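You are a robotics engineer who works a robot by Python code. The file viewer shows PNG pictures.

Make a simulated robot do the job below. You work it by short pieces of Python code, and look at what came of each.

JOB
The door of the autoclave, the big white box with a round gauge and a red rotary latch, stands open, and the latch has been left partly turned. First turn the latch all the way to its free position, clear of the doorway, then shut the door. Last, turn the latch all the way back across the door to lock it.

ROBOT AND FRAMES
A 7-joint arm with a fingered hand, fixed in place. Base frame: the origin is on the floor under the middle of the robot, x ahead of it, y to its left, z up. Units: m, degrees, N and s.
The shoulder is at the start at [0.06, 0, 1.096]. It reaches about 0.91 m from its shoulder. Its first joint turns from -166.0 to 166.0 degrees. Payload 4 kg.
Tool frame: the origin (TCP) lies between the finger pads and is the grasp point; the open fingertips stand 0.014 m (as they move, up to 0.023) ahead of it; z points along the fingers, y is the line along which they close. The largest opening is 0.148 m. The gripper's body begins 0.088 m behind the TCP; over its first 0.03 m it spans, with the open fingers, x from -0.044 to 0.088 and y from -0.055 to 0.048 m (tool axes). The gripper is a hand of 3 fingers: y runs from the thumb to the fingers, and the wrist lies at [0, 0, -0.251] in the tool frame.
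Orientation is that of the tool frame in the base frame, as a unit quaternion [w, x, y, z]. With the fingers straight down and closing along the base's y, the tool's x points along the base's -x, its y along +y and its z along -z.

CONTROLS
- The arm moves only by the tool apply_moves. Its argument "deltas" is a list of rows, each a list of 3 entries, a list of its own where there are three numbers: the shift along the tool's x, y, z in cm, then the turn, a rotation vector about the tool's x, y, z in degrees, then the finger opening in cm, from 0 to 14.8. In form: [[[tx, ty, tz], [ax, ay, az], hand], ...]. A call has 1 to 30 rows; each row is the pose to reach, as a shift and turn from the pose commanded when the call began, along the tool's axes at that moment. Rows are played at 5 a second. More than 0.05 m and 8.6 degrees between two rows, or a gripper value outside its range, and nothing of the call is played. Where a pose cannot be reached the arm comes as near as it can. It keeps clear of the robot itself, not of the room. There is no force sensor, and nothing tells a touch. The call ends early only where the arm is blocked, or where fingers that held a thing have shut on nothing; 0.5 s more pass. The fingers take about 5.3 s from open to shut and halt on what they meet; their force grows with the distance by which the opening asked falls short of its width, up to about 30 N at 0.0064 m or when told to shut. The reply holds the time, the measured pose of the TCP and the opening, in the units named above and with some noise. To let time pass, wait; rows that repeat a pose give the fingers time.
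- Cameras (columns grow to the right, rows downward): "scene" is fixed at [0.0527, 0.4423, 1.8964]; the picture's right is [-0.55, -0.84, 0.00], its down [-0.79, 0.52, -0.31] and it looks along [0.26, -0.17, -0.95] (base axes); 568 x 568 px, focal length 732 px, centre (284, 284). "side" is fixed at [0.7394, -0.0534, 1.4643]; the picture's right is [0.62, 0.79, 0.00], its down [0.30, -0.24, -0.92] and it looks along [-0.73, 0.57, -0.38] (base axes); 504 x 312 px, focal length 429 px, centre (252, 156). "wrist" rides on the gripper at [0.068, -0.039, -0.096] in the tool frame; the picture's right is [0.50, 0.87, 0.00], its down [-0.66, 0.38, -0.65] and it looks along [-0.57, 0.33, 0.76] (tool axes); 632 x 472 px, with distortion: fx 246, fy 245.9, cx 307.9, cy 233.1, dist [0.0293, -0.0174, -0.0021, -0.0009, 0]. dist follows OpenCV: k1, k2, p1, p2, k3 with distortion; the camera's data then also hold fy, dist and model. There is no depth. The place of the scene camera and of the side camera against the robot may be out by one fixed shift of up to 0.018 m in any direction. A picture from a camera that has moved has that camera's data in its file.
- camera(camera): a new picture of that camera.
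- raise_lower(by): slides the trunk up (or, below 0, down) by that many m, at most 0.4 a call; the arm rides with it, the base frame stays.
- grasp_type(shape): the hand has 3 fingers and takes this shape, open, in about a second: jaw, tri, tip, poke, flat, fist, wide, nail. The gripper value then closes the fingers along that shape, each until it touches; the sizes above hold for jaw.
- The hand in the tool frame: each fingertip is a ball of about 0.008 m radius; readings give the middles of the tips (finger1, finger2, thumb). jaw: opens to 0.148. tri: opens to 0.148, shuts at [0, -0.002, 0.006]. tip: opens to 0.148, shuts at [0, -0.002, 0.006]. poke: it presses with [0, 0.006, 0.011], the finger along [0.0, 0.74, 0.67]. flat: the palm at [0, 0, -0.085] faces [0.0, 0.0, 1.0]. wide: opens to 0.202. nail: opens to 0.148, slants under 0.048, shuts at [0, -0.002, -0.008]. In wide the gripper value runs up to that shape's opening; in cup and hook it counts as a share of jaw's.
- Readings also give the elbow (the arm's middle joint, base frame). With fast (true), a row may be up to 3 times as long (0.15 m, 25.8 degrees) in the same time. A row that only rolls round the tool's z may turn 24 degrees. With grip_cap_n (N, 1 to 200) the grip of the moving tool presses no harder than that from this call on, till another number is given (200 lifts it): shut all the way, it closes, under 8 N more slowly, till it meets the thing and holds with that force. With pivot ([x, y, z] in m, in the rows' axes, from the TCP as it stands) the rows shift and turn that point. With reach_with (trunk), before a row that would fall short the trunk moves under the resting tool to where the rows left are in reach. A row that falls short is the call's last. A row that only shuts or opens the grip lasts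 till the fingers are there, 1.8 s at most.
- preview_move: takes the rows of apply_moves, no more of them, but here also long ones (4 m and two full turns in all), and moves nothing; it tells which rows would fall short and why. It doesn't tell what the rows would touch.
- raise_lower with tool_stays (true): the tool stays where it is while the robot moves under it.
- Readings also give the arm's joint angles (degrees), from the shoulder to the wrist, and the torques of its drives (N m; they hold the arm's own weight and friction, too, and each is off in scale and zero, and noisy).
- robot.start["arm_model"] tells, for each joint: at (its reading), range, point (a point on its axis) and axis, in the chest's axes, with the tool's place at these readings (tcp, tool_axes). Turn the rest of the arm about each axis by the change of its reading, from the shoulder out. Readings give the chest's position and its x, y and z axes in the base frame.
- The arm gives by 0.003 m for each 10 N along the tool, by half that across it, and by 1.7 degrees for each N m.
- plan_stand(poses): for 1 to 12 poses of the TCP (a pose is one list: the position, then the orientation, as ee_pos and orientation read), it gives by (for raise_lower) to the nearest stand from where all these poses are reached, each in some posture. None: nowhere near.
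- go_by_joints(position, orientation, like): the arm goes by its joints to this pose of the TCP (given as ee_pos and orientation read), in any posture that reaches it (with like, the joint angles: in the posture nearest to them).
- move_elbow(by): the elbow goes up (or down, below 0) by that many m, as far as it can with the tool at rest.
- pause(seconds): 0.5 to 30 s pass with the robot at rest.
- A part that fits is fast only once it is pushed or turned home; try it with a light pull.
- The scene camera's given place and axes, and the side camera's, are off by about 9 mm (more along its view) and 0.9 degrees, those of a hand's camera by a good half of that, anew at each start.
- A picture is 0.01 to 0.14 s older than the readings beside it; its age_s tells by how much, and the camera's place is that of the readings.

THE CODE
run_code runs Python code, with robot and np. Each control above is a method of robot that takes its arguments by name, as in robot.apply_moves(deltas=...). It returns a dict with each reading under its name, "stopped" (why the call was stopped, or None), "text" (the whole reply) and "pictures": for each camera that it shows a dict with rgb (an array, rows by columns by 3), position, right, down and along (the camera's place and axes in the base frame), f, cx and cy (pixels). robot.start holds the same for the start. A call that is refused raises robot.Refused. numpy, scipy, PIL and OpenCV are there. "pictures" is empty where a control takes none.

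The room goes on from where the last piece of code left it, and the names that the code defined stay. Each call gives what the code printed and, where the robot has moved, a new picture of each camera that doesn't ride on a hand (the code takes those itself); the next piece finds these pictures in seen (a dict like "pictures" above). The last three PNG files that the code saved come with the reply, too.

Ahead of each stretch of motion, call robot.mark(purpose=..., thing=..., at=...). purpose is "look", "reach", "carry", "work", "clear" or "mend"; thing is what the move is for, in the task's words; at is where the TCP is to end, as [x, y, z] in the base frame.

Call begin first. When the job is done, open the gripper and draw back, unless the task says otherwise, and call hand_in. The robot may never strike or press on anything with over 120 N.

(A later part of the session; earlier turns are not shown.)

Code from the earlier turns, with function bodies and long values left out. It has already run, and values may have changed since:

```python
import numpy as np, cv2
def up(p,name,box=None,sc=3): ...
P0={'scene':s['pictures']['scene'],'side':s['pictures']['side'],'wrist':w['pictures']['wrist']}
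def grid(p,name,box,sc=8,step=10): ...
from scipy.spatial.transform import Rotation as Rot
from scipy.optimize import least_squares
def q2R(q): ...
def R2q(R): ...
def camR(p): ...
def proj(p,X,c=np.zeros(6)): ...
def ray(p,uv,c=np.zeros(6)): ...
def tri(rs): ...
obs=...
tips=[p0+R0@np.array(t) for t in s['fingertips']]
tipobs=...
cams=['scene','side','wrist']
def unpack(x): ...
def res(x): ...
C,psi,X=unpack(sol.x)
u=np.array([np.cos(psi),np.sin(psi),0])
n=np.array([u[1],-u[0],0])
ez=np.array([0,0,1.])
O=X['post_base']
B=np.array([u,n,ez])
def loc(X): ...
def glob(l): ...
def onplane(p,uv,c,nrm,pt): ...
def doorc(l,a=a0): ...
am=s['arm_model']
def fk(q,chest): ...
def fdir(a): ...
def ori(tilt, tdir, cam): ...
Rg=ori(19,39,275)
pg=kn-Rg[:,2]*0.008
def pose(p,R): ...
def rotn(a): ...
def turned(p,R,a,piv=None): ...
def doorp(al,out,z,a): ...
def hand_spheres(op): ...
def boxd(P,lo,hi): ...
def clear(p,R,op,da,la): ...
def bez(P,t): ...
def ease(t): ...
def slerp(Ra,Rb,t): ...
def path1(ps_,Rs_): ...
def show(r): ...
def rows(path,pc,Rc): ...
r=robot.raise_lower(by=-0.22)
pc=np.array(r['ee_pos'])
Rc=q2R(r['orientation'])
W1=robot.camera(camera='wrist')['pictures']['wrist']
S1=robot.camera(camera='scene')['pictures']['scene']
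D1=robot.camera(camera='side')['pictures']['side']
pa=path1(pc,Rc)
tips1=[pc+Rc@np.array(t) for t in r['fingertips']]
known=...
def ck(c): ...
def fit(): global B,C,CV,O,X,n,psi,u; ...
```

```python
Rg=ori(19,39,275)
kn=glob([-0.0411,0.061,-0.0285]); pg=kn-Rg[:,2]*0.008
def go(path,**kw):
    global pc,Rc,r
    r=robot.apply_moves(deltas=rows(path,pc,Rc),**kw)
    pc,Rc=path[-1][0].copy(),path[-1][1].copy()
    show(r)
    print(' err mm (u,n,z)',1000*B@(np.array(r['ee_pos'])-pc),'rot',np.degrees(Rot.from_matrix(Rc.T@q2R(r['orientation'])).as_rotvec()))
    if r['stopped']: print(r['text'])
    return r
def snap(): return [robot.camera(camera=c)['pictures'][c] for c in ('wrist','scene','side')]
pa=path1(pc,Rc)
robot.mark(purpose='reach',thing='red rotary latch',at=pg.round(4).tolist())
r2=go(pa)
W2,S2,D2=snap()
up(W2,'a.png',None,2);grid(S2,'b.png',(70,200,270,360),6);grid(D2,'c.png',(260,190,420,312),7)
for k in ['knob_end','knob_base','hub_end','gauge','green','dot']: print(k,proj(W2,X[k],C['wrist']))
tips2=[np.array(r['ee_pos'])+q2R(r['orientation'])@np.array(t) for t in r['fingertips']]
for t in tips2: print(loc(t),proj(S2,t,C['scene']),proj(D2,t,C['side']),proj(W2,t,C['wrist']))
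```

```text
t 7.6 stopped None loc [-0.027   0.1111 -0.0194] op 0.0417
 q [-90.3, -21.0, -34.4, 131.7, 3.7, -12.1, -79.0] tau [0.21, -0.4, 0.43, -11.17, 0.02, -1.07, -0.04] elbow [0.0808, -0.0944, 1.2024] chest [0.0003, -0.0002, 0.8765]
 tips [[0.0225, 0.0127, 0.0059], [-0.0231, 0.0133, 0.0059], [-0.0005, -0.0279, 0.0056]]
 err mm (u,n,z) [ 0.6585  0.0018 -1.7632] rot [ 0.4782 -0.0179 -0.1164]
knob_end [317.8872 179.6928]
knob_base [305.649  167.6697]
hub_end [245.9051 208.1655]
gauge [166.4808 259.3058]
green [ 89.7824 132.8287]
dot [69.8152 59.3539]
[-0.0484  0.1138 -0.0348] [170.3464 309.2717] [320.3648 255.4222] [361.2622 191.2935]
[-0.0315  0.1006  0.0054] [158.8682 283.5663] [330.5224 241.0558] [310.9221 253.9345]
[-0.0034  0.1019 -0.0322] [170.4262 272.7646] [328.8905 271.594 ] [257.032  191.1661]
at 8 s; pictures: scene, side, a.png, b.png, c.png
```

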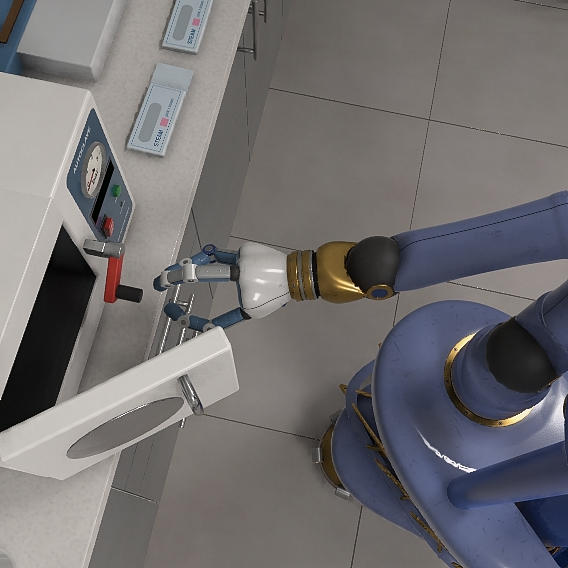

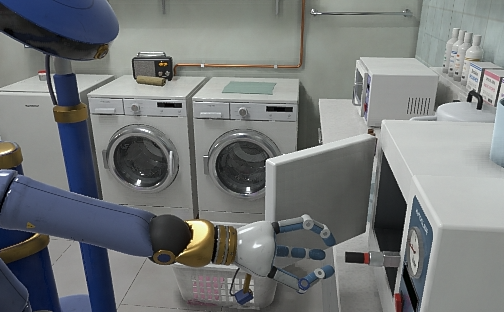

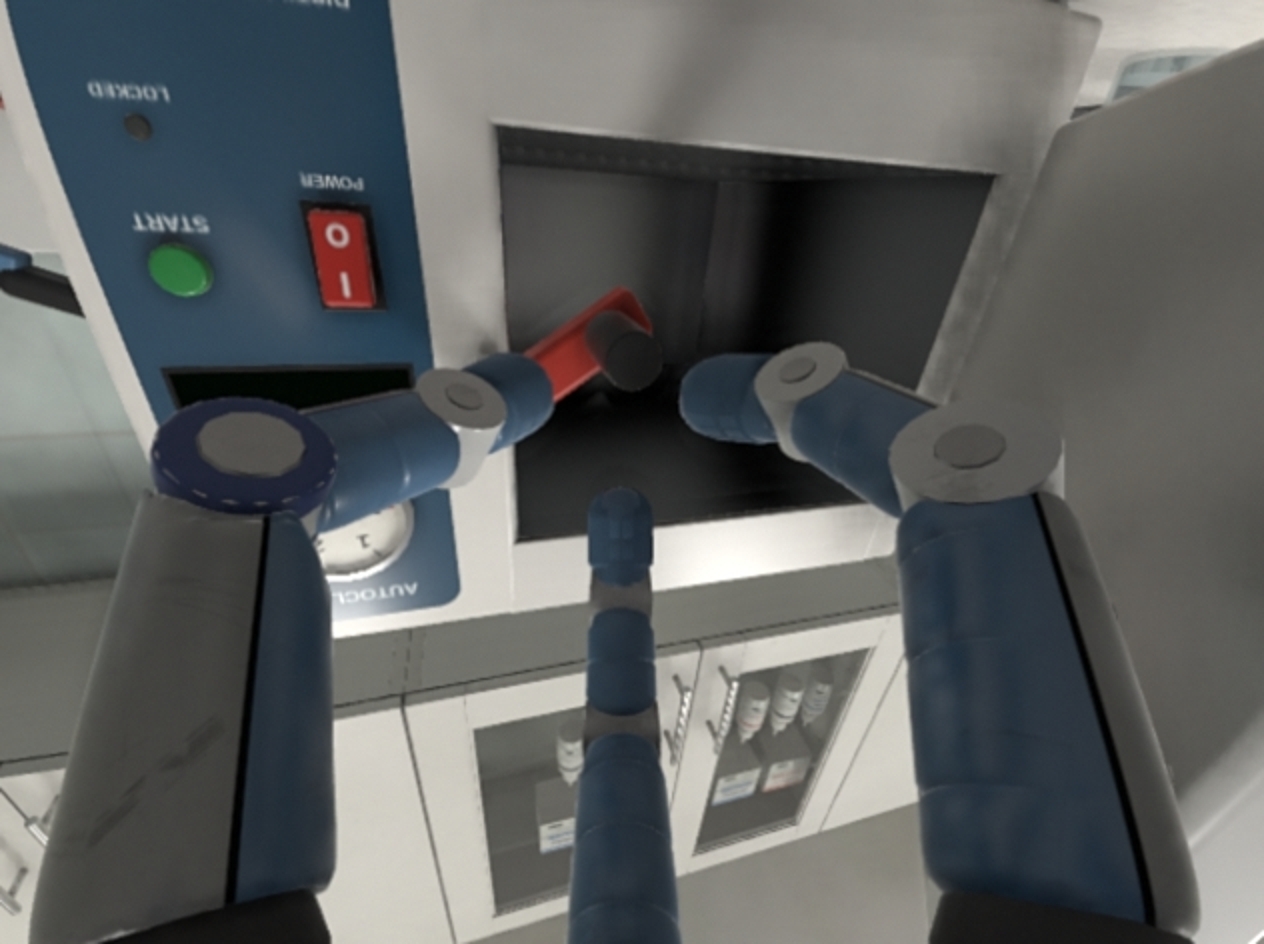

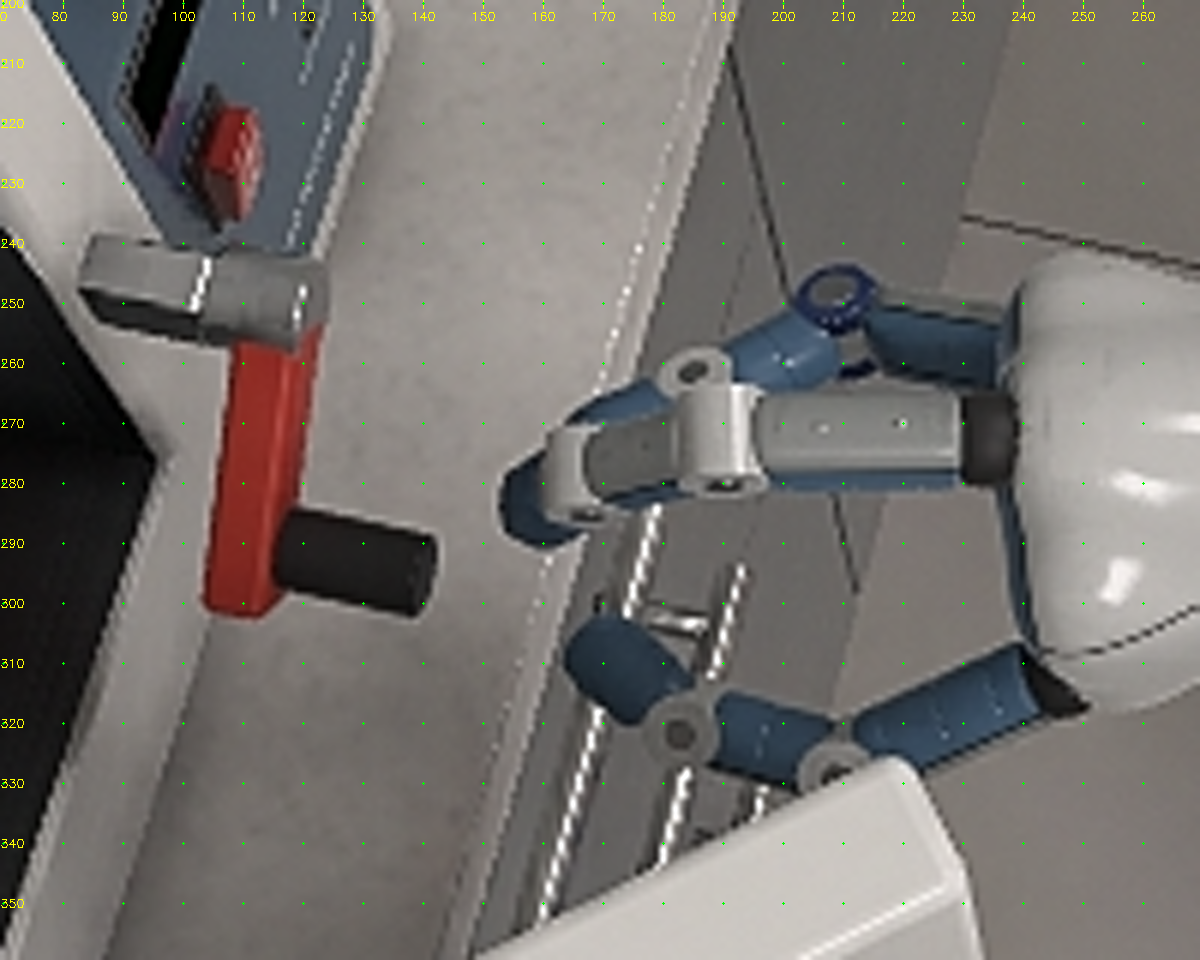

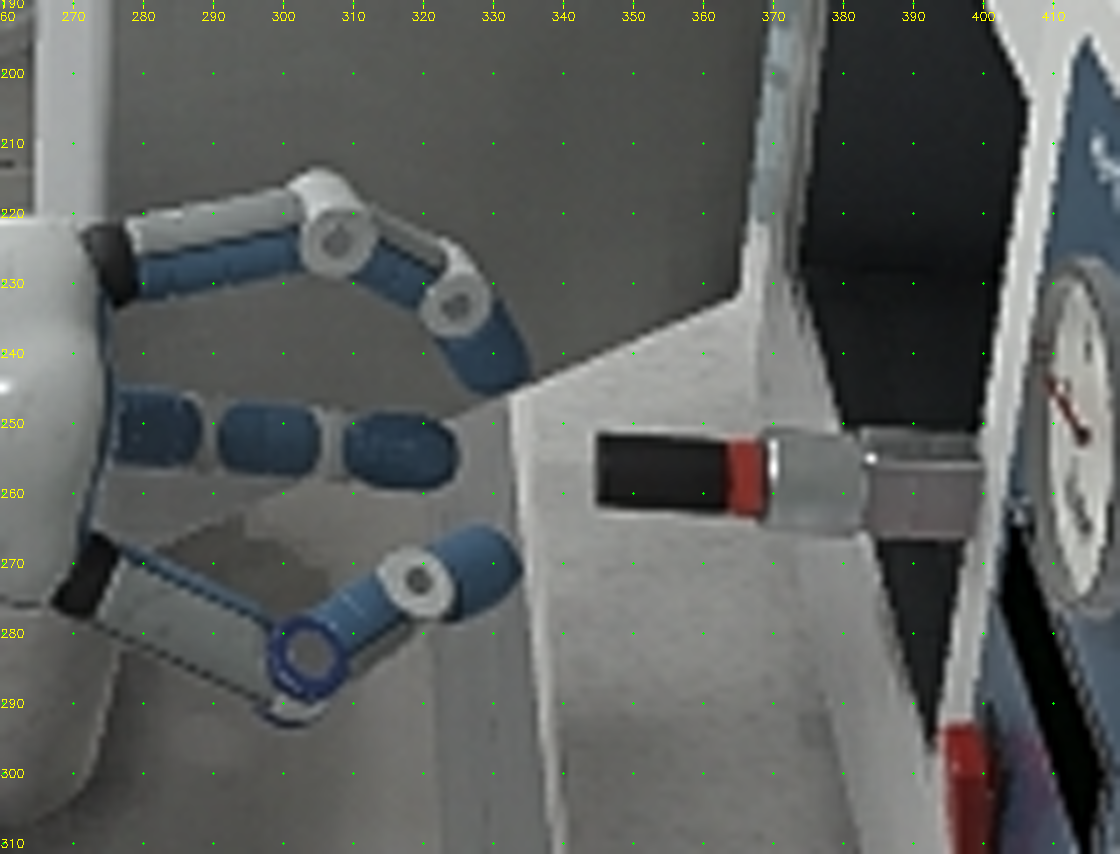

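```python
def bright(p,g=0.55):
    q=dict(p); q['rgb']=(255*(np.asarray(p['rgb'])/255.)**g).astype(np.uint8); return q
grid(bright(W2),'a.png',(235,130,385,280),7)
grid(W2,'b.png',(40,40,270,200),5)
grid(W2,'c.png',(440,0,632,130),5)
```

```text
at 8 s; pictures: a.png, b.png, c.png
```

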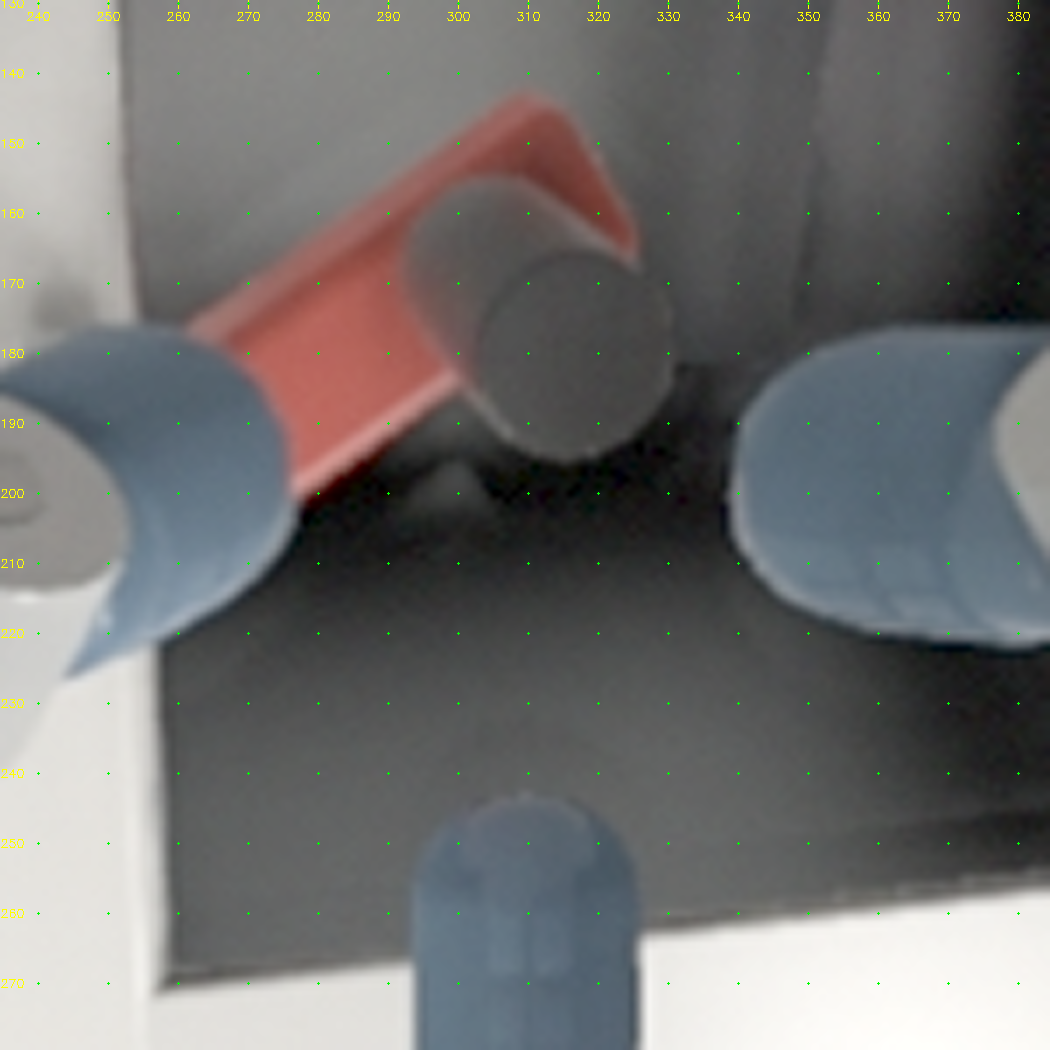

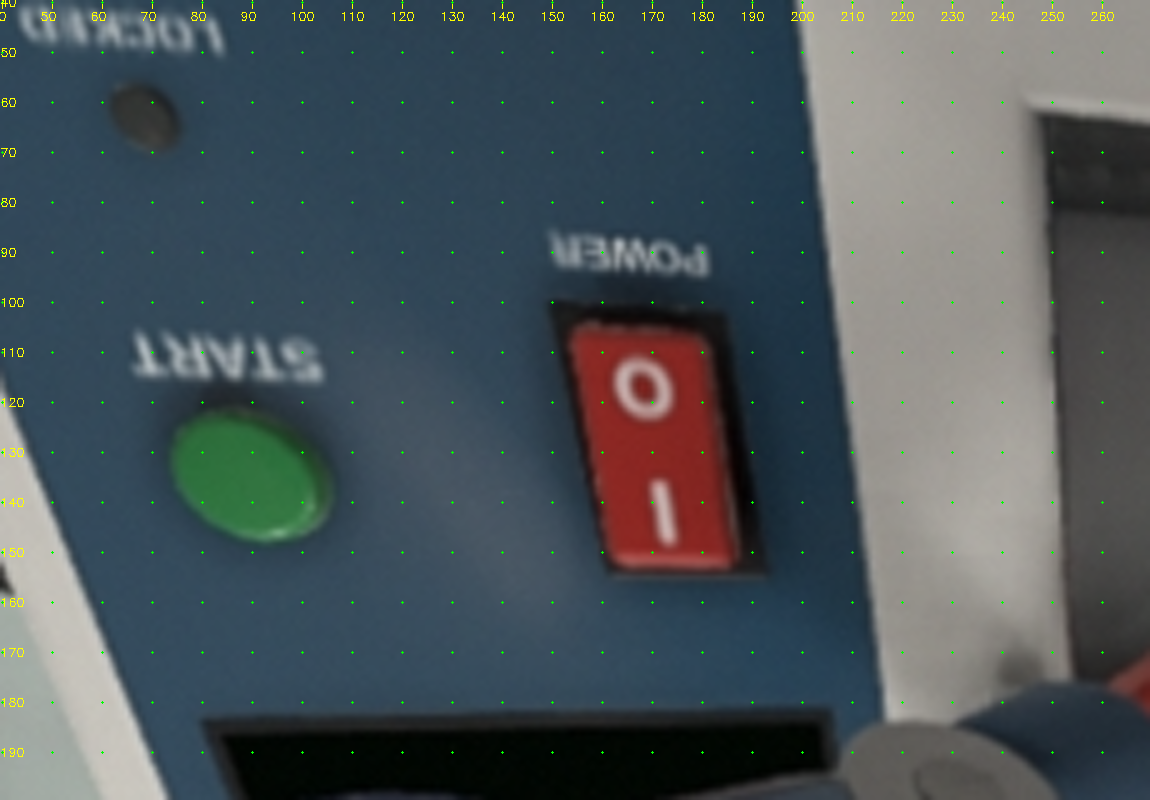

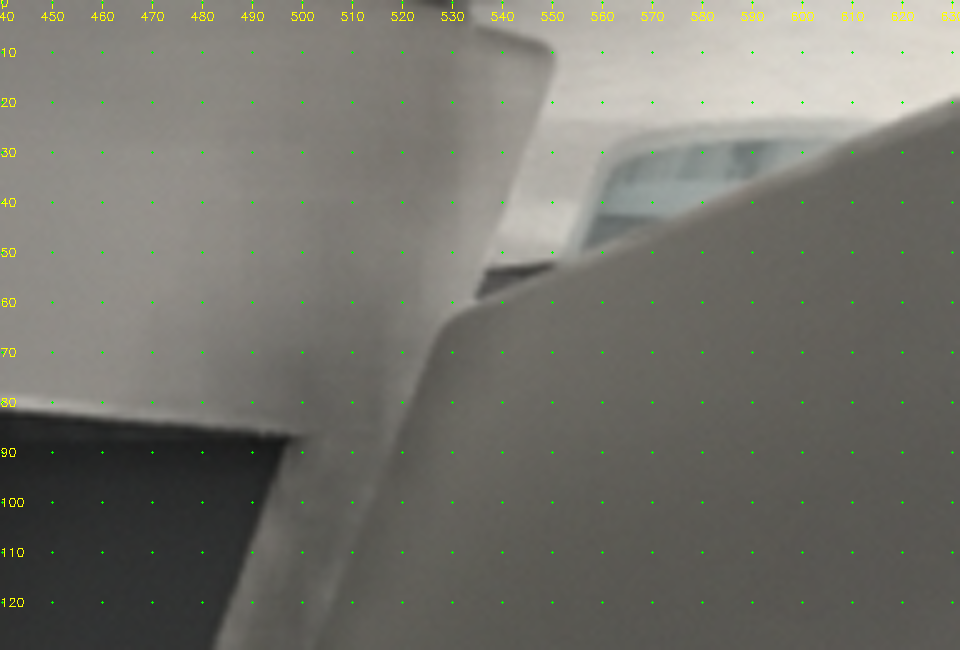

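```python
P0['wrist2']=W2
for k,uv in {'knob_end':(316.6,180.3),'knob_base':(304.8,166.7),'open_tr':(257.5,270.5),'open_br':(246.5,61.5),'open_bl':(499,86.3),'green':(88.6,135.6),'dot':(68.4,63.3),'disp_br':(83.5,186),'disp_bl':(205,184),'door_hi_b':(528,63)}.items(): obs[k]['wrist2']=uv
known+=[('scene',tips2[0],(170.3,308.8)),('scene',tips2[1],(159.5,283.7)),('side',tips2[0],(320.3,254.6)),('side',tips2[1],(330.2,241)),('side',tips2[2],(328.7,270.4)),
        ('wrist2',tips2[0],(359,198)),('wrist2',tips2[1],(309.7,258)),('wrist2',tips2[2],(257,197))]
fit()
print('knob dia',28.5/246*np.linalg.norm(X['knob_end']-ray(W2,(316,180),CV['wrist2'])[0]))
kl=loc(X['knob_end']); print(np.hypot(kl[0],kl[2]),np.degrees(np.arctan2(kl[2],kl[0]))%360)
```

```text
31.414610061346615 -45.409620780760946 [0.453  0.4512 1.0713]
scene [ 0.0018  0.0022 -0.0014] [ 0.8067  0.7252 -0.7695]
side [-0.001   0.0022  0.0041] [0.0419 0.0139 0.1727]
wrist [-0.0019 -0.0009  0.0093] [0.2552 0.1161 0.2748]
gauge [0.5    0.4003 1.1343] [0.0692 0.0023 0.0631] {'scene': [-0.2, -0.0], 'side': [-0.2, 0.0], 'wrist': [-0.1, 0.0]}
open_tr [0.4458 0.4596 1.1611] [-0.0111 -0.0007  0.0898] {'scene': [0.6, -3.1], 'side': [-0.1, 0.4], 'wrist': [0.1, -0.2], 'wrist1': [-0.2, -1.0], 'wrist2': [1.3, 0.5]}
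top_seam [0.4514 0.4564 1.2087] [-0.0049 -0.0026  0.1375] {'scene': [-0.7, -0.1], 'side': [0.0, 0.3], 'wrist': [-0.1, -0.0]}
top_corner [0.5433 0.3638 1.2087] [ 0.1256 -0.003   0.1375] {'scene': [0.4, -0.1], 'side': [-0.3, -0.2], 'wrist': [0.1, -0.1]}
knob_end [0.3712 0.4284 1.0425] [-0.0412  0.0742 -0.0287] {'scene': [-0.0, 0.1], 'side': [0.3, -0.2], 'wrist': [0.2, -0.5], 'wrist1': [-0.2, -0.0], 'wrist2': [-0.1, -0.0]}
hub_end [0.4215 0.4202 1.0713] [-0.      0.0442  0.    ] {'scene': [-0.0, 1.1], 'side': [0.5, -0.2], 'wrist': [0.3, -1.2], 'wrist1': [-0.7, 0.6]}
door_ti [0.2471 0.379  1.1787] [-0.0931  0.1973  0.1075] {'scene': [-0.1, 0.4], 'side': [-0.6, 0.4], 'wrist': [-0.4, 1.0]}
door_to [0.2232 0.3815 1.1787] [-0.1117  0.2125  0.1074] {'scene': [0.1, 1.1], 'side': [-0.7, -0.7], 'wrist': [-0.4, 0.5]}
door_bo [0.2224 0.3821 0.9641] [-0.1127  0.2127 -0.1072] {'scene': [0.1, -0.1], 'wrist': [-0.0, 0.0], 'wrist1': [-0.3, 0.1]}
door_bi [0.2492 0.3793 0.964 ] [-0.0919  0.1955 -0.1072] {'side': [-1.1, -0.0], 'wrist': [0.3, -0.1], 'wrist1': [0.2, -0.0]}
open_bl [0.2863 0.6214 0.982 ] [-0.2383 -0.0008 -0.0893] {'side': [-0.6, -0.2], 'wrist': [-0.5, -0.7], 'wrist2': [-0.3, 0.0]}
green [0.5167 0.382  1.0315] [ 0.0939  0.0032 -0.0398] {'scene': [0.2, -0.2], 'wrist': [0.0, 0.4], 'wrist1': [0.2, -0.2], 'wrist2': [0.0, -0.0]}
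dot [0.5189 0.3847 0.9915] [ 0.0935 -0.0003 -0.0797] {'scene': [0.1, -0.4], 'wrist': [0.1, -0.1], 'wrist1': [0.2, 0.0], 'wrist2': [0.0, -0.1]}
disp_br [0.5293 0.3734 1.0661] [ 0.109   0.0002 -0.0052] {'scene': [-0.2, 0.2], 'wrist': [0.1, -0.2], 'wrist1': [0.6, 0.5], 'wrist2': [-0.3, -0.0]}
disp_bl [0.472  0.4306 1.0661] [ 0.028   0.0009 -0.0052] {'scene': [-0.1, 0.1], 'wrist': [-0.0, 0.1], 'wrist1': [-0.4, 0.3], 'wrist2': [0.2, -0.2]}
open_br [0.4467 0.4597 0.982 ] [-0.0105 -0.0015 -0.0893] {'scene': [3.1, -0.1], 'wrist1': [-0.2, -0.6], 'wrist2': [1.0, 0.3]}
open_tl [0.2863 0.6212 1.1607] [-0.2381 -0.0006  0.0895] {'side': [0.7, -1.0], 'wrist': [0.2, -0.1]}
door_hi_t [0.271  0.6187 1.1787] [-0.2471  0.012   0.1074] {'side': [0.1, -0.1]}
door_hi_b [0.2711 0.6188 0.9641] [-0.2471  0.0118 -0.1072] {'side': [-0.1, 0.3], 'wrist2': [0.0, 0.1]}
door_ho_b [0.2433 0.6238 0.964 ] [-0.2701  0.0281 -0.1072] {'scene': [0.0, 0.0]}
knob_base [0.3911 0.4482 1.042 ] [-0.0414  0.0462 -0.0292] {'scene': [0.2, 0.1], 'side': [-0.1, 0.4], 'wrist': [0.4, 1.3], 'wrist1': [0.2, -0.4], 'wrist2': [-0.3, 0.6]}
post_base [0.4523 0.4519 1.0713] [-0.001 -0.     0.   ] {'side': [-0.5, 1.3], 'scene': [-0.7, -2.3]}
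knob dia 0.017228084368011848
0.050203739212157796 214.90323709815794
at 8 s; pictures: none, as the robot has not moved
```

```python
Rg=ori(19,39,275)
tc=np.array([0,-0.0006,0.006])
kn=glob([-0.0412,0.0595,-0.0287]); pg=kn-Rg@tc+np.array([0,0,0.001])
pa=[(pc+(pg-pc)*t,slerp(Rc,Rg,t),op) for t,op in zip((.25,.52,.76,.92,1),(4.5,4.5,4.5,4.0,3.5))]+[(pg,Rg,0)]
robot.mark(purpose='reach',thing='red rotary latch',at=pg.round(4).tolist())
r3=go(pa,grip_cap_n=20)
W3,S3,D3=snap()
def tipsof(r): return [np.array(r['ee_pos'])+q2R(r['orientation'])@np.array(t) for t in r['fingertips']]
for t in tipsof(r): print(loc(t))
up(bright(W3,.8),'a.png',None,2);grid(S3,'b.png',(70,200,270,360),6);grid(D3,'c.png',(260,190,420,312),7)
pt=[(*turned(pc,Rc,a),0) for a in np.linspace(5,65,13)]
print(robot.preview_move(deltas=rows(pt,pc,Rc))['text'])
```

```text
t 10.6 stopped None loc [-0.0391  0.0659 -0.0269] op 0.0171
 q [-105.1, -12.7, -49.7, 125.5, -4.3, -15.1, -69.5] tau [-0.51, 0.22, 0.8, -8.45, -0.01, -0.37, -0.07] elbow [0.1014, -0.0423, 1.2126] chest [0.0005, -0.0004, 0.8766]
 tips [[0.0153, 0.0101, 0.004], [-0.0104, 0.0057, 0.0056], [-0.0004, -0.0123, 0.0048]]
 err mm (u,n,z) [ 1.136   0.6872 -0.6588] rot [ 0.2332 -0.0596 -0.0837]
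[-0.0549  0.068  -0.0367]
[-0.0416  0.0584 -0.0164]
[-0.0292  0.0596 -0.0329]
every row is in reach
fingertips at the last pose, as now bent (base frame): [[0.411, 0.397, 1.004], [0.408, 0.412, 1.025], [0.423, 0.397, 1.029]]
at 11 s; pictures: scene, side, a.png, b.png, c.png
```

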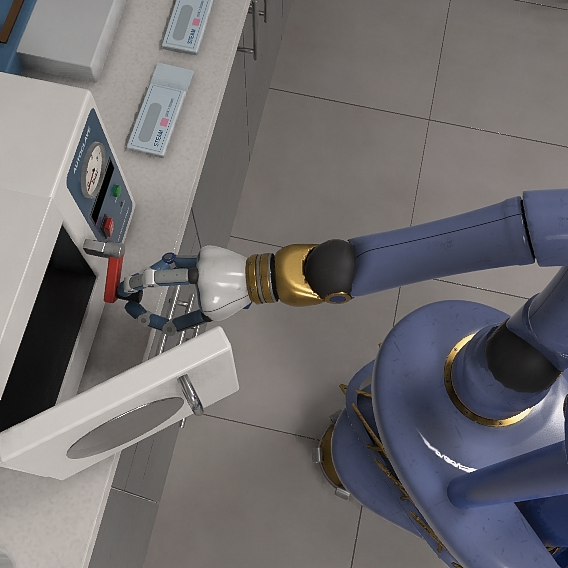

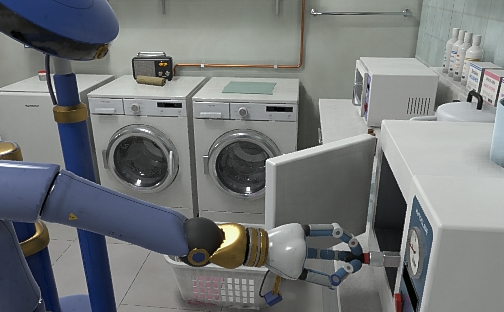

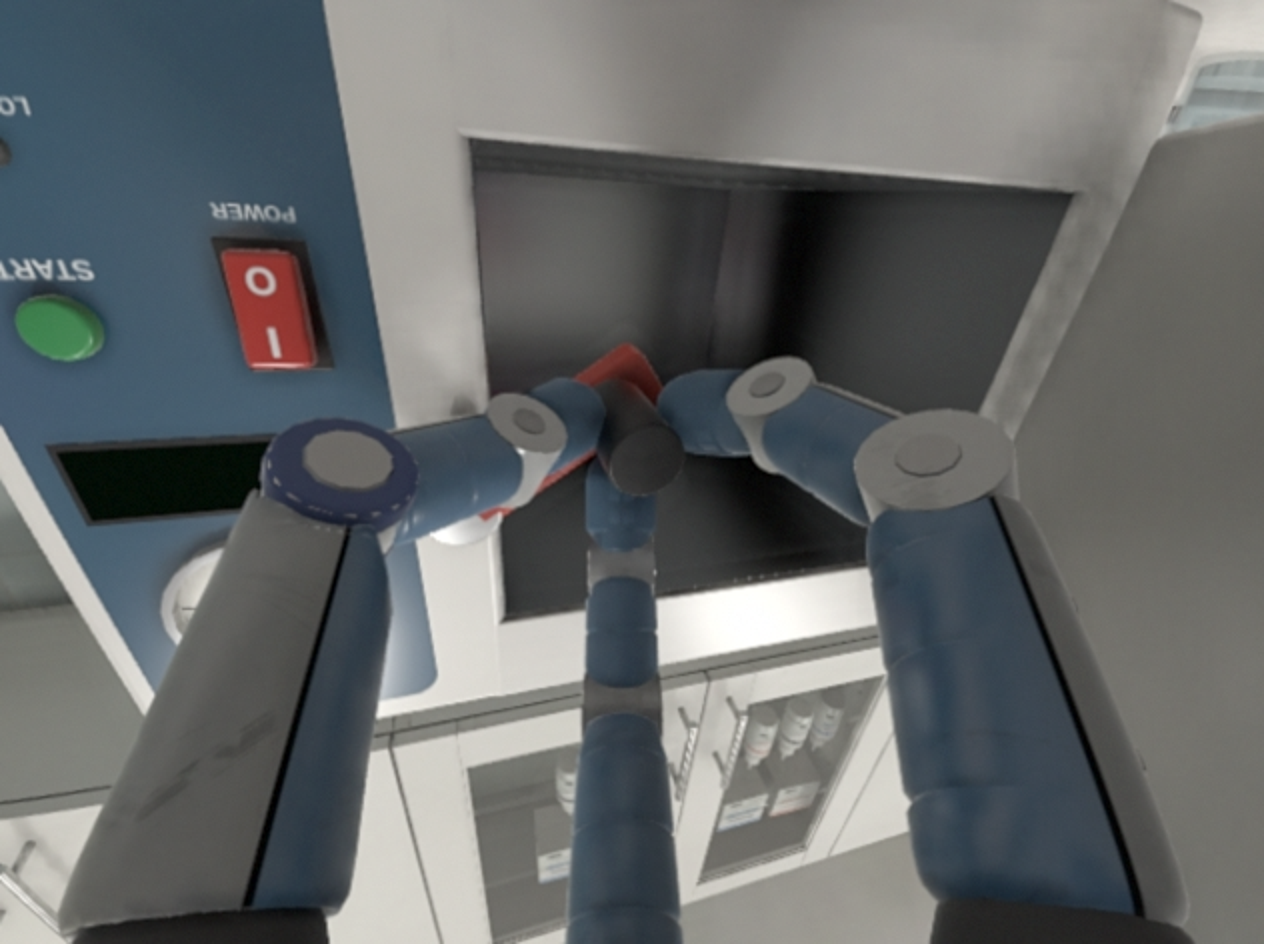

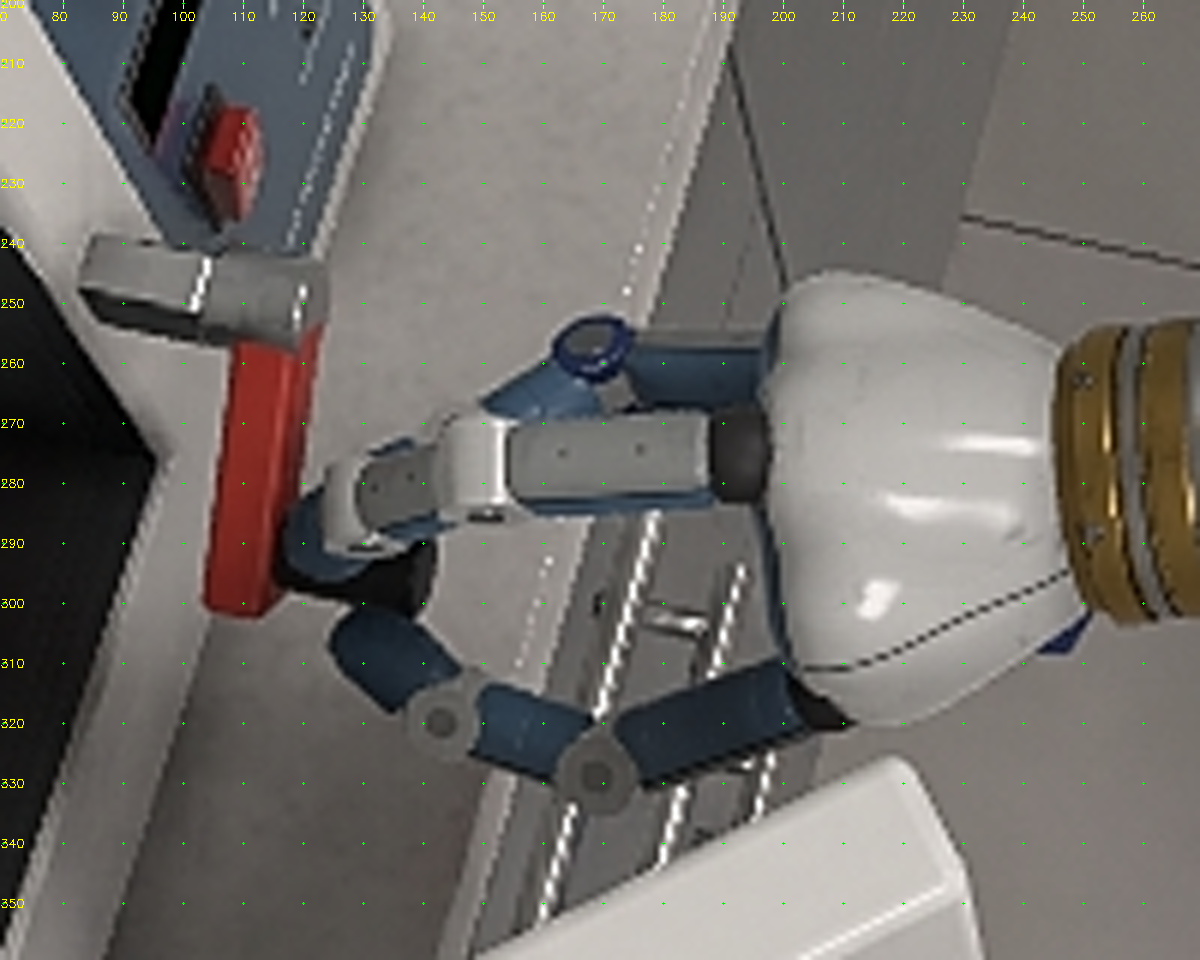

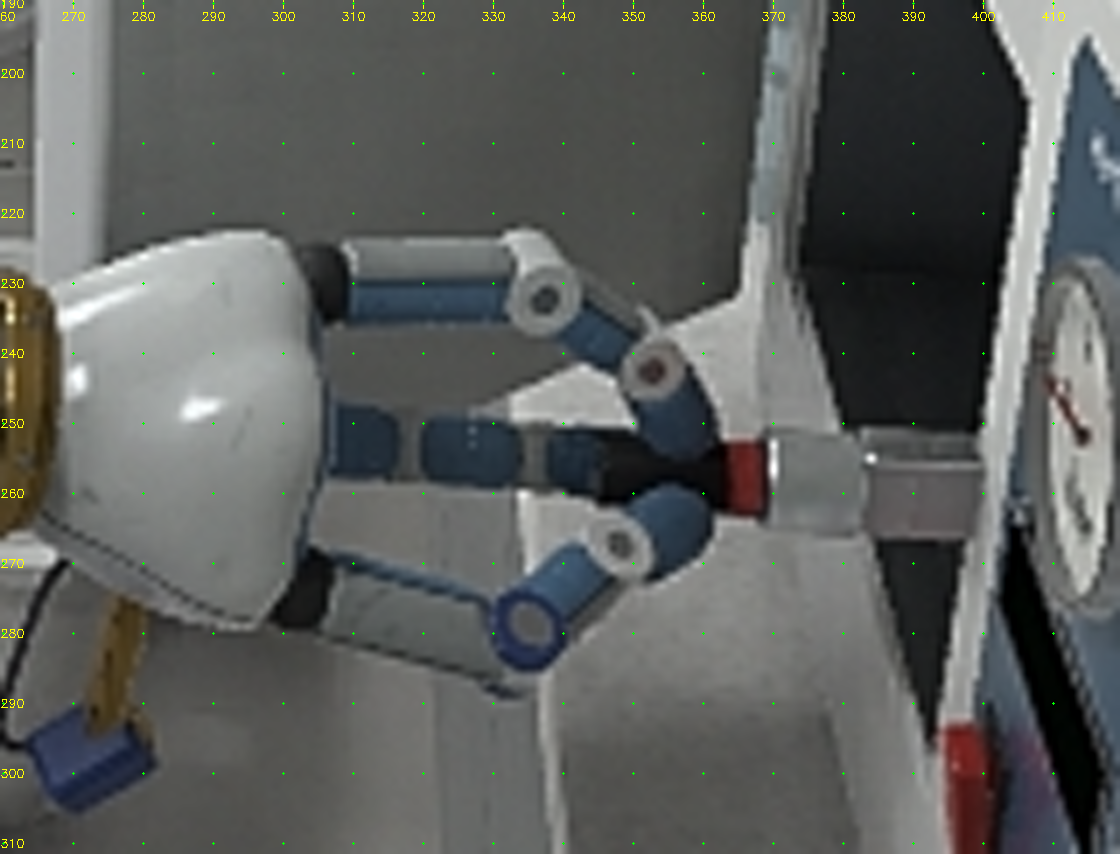

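```python
pG,RG=pc.copy(),Rc.copy()
piv=O+np.array([0,0,0.001])-0.0007*u
N=12
pt=[(*turned(pG,RG,60*ease(i/N),piv),0) for i in range(1,N+1)]
robot.mark(purpose='work',thing='red rotary latch',at=pt[-1][0].round(4).tolist())
r4=go(pt)
W4,S4,D4=snap()
for t in tipsof(r): print(loc(t))
m=loc(np.mean(tipsof(r),0)); print(m,np.degrees(np.arctan2(m[2],m[0]))%360)
up(bright(W4,.8),'a.png',None,2);grid(S4,'b.png',(70,200,220,320),8);grid(D4,'c.png',(300,210,420,312),9)
```

```text
t 13.3 stopped None loc [ 0.0014  0.0652 -0.0453] op 0.0174
 q [-27.2, -8.3, 25.5, 123.7, 53.2, -11.3, -171.1] tau [1.5, -2.87, -2.69, -7.46, 0.12, -0.61, -0.08] elbow [0.041, 0.0076, 1.2134] chest [0.0003, 0.0001, 0.8765]
 tips [[0.0149, 0.0087, 0.0036], [-0.0104, 0.0057, 0.0056], [-0.0004, -0.0123, 0.0048]]
 err mm (u,n,z) [-1.6716 -0.0974  1.5578] rot [ 0.0391 -0.2658  0.1155]
[ 0.0029  0.0673 -0.0627]
[-0.0089  0.0577 -0.0421]
[ 0.0116  0.0588 -0.0397]
[ 0.0019  0.0612 -0.0482] 272.20652406243335
at 13 s; pictures: scene, side, a.png, b.png, c.png
```

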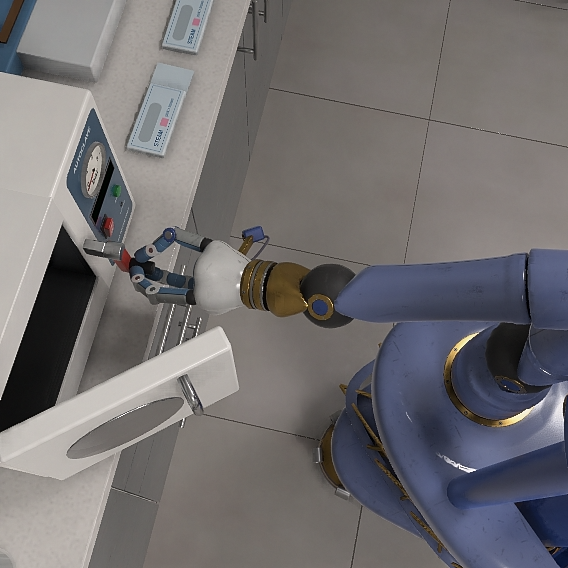

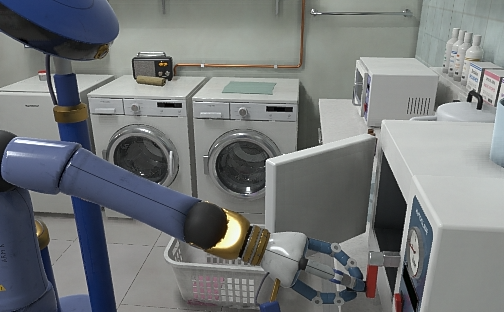

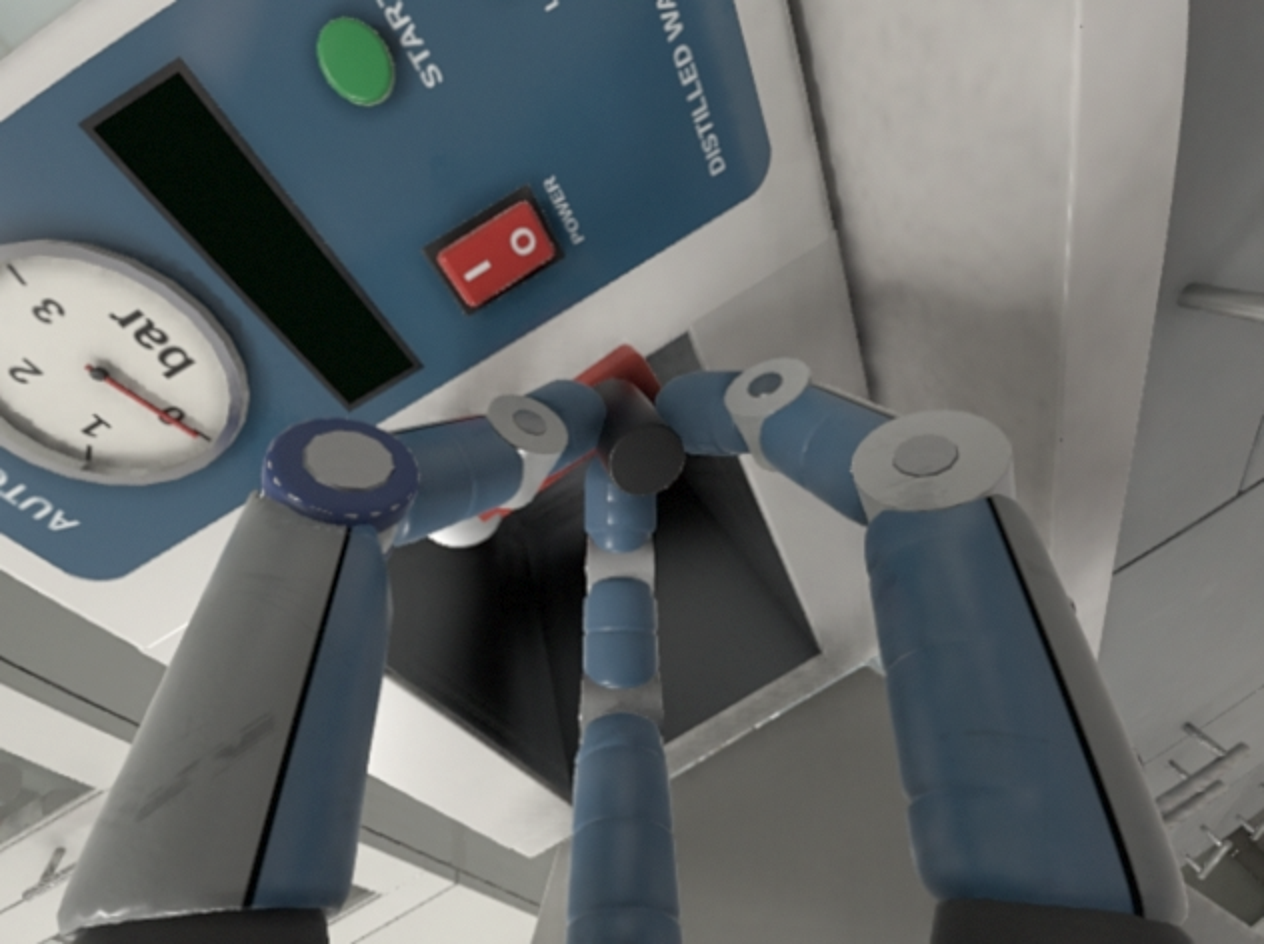

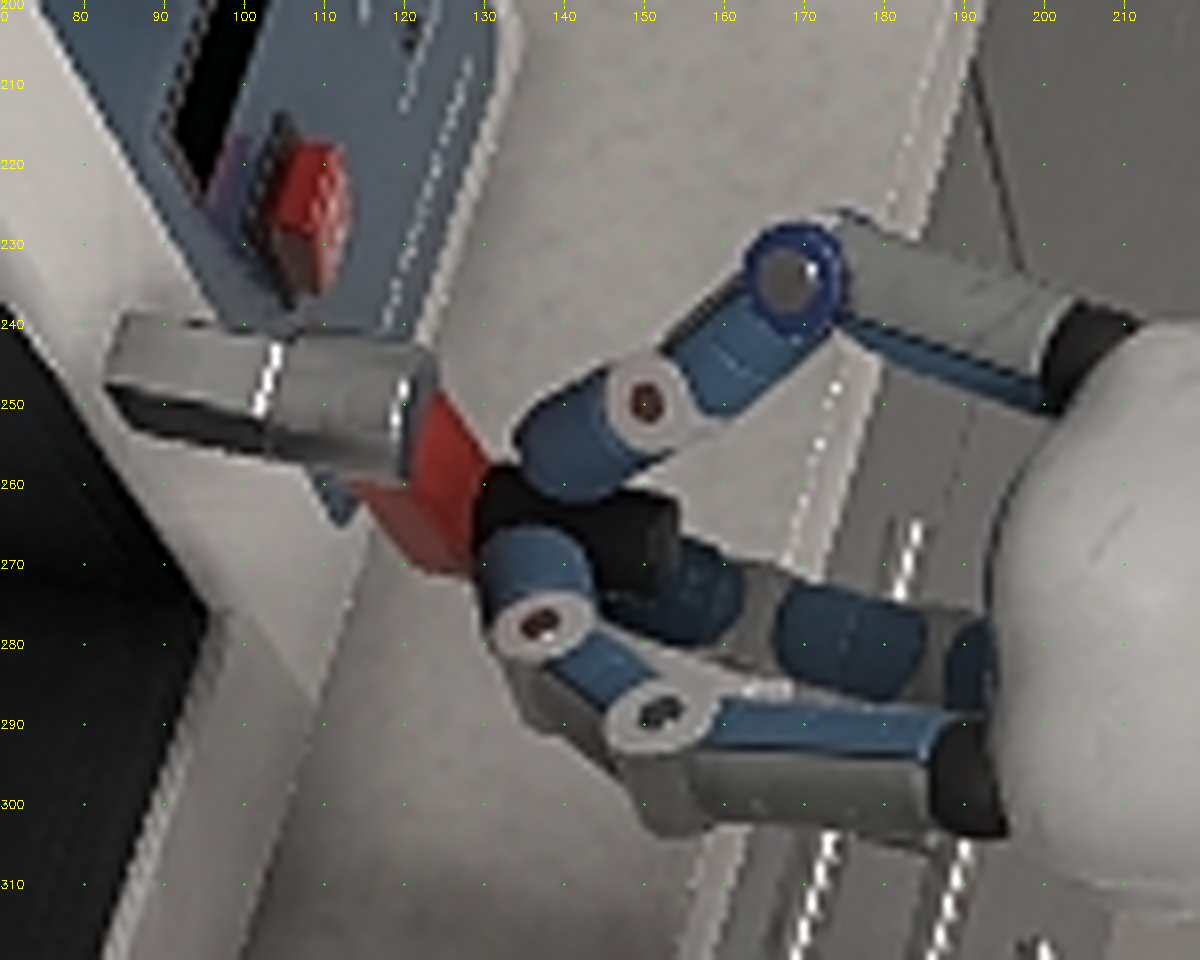

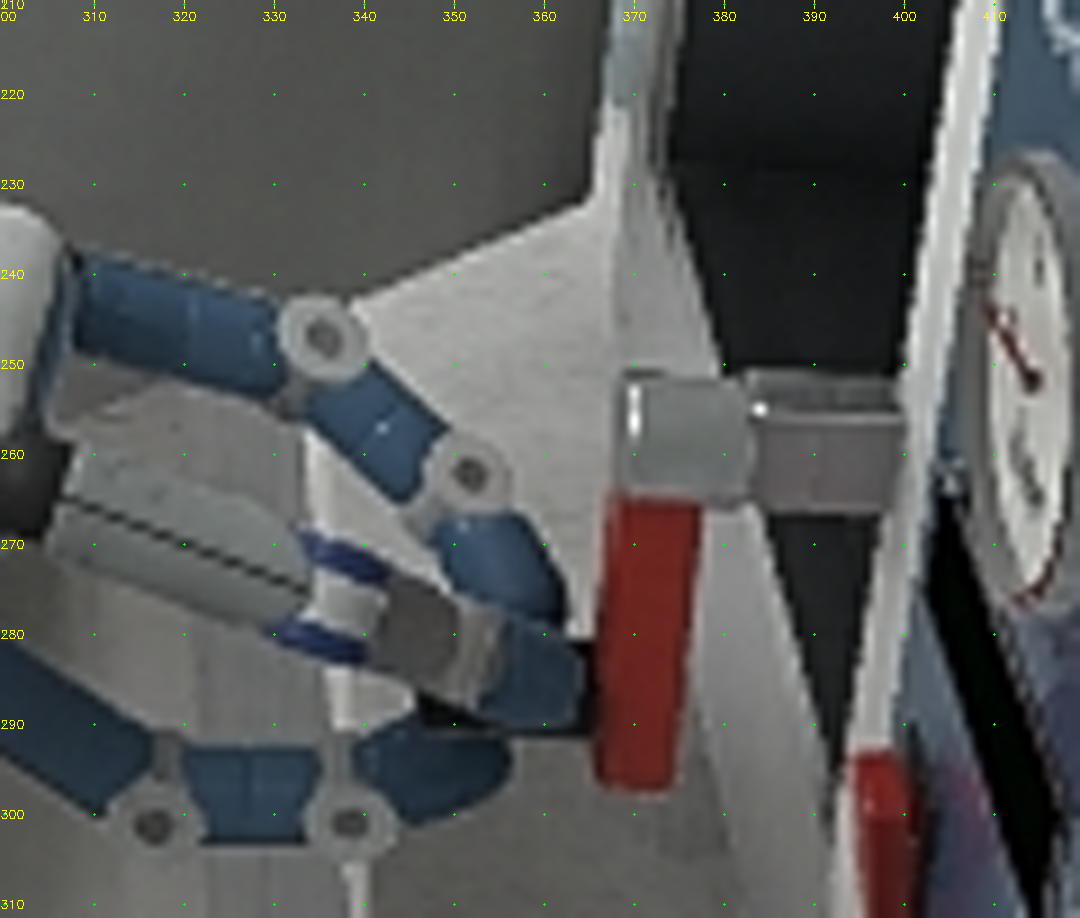

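```python
def jac(r):
    q=r['joint angles'];chest=np.array(r['chest position'])
    R=np.eye(3);t=np.zeros(3);J=[];p_=np.array(r['ee_pos'])
    for i in range(7):
        a=np.array(am['axis'][i]);a=a/np.linalg.norm(a);p=np.array(am['point'][i])
        J.append(B@np.cross(R@a,p_-(R@p+t+chest)))
        Ri=Rot.from_rotvec(a*np.radians(q[i]-am['at'][i])).as_matrix()
        t=R@(p-Ri@p)+t;R=R@Ri
    return np.array(J)
print(jac(r4))
def kang(p,uv,c,nn=0.0742):
    l=loc(onplane(p,uv,C[c],n,O+n*nn)); return l,np.hypot(l[0],l[2]),np.degrees(np.arctan2(l[2],l[0]))%360
print(kang(W3,(322.3,229),'wrist'),kang(W4,(323,229),'wrist'),kang(S4,(151.8,267.7),'scene'))
for W in (W3,W4): print([proj(W,X[k],C['wrist']) for k in ('hub_end','gauge','green')])
grid(bright(W3,.8),'a.png',(200,160,360,290),7);grid(bright(W4,.8),'b.png',(200,160,360,290),7)
```

```text
[[ 0.5313 -0.0442 -0.    ]
 [ 0.0446 -0.1425 -0.4937]
 [-0.5463  0.0373 -0.029 ]
 [ 0.0594  0.1848 -0.5391]
 [ 0.0343  0.0123 -0.0324]
 [-0.1821  0.0465 -0.1655]
 [ 0.0008 -0.0003  0.0011]]
(array([-0.0416,  0.0742, -0.0279]), np.float64(0.05009231498214632), np.float64(213.80941050492726)) (array([ 0.0034,  0.0742, -0.0491]), np.float64(0.049166955216900156), np.float64(273.91392626342235)) (array([ 0.0026,  0.0742, -0.0464]), np.float64(0.046429604298791775), np.float64(273.1528304999608))
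[array([228.3026, 254.1872]), array([136.9317, 304.1326]), array([ 24.7082, 162.1632])]
[array([229.4104, 253.9169]), array([ 45.1757, 182.9976]), array([177.6613,  24.8998])]
at 13 s; pictures: a.png, b.png
```

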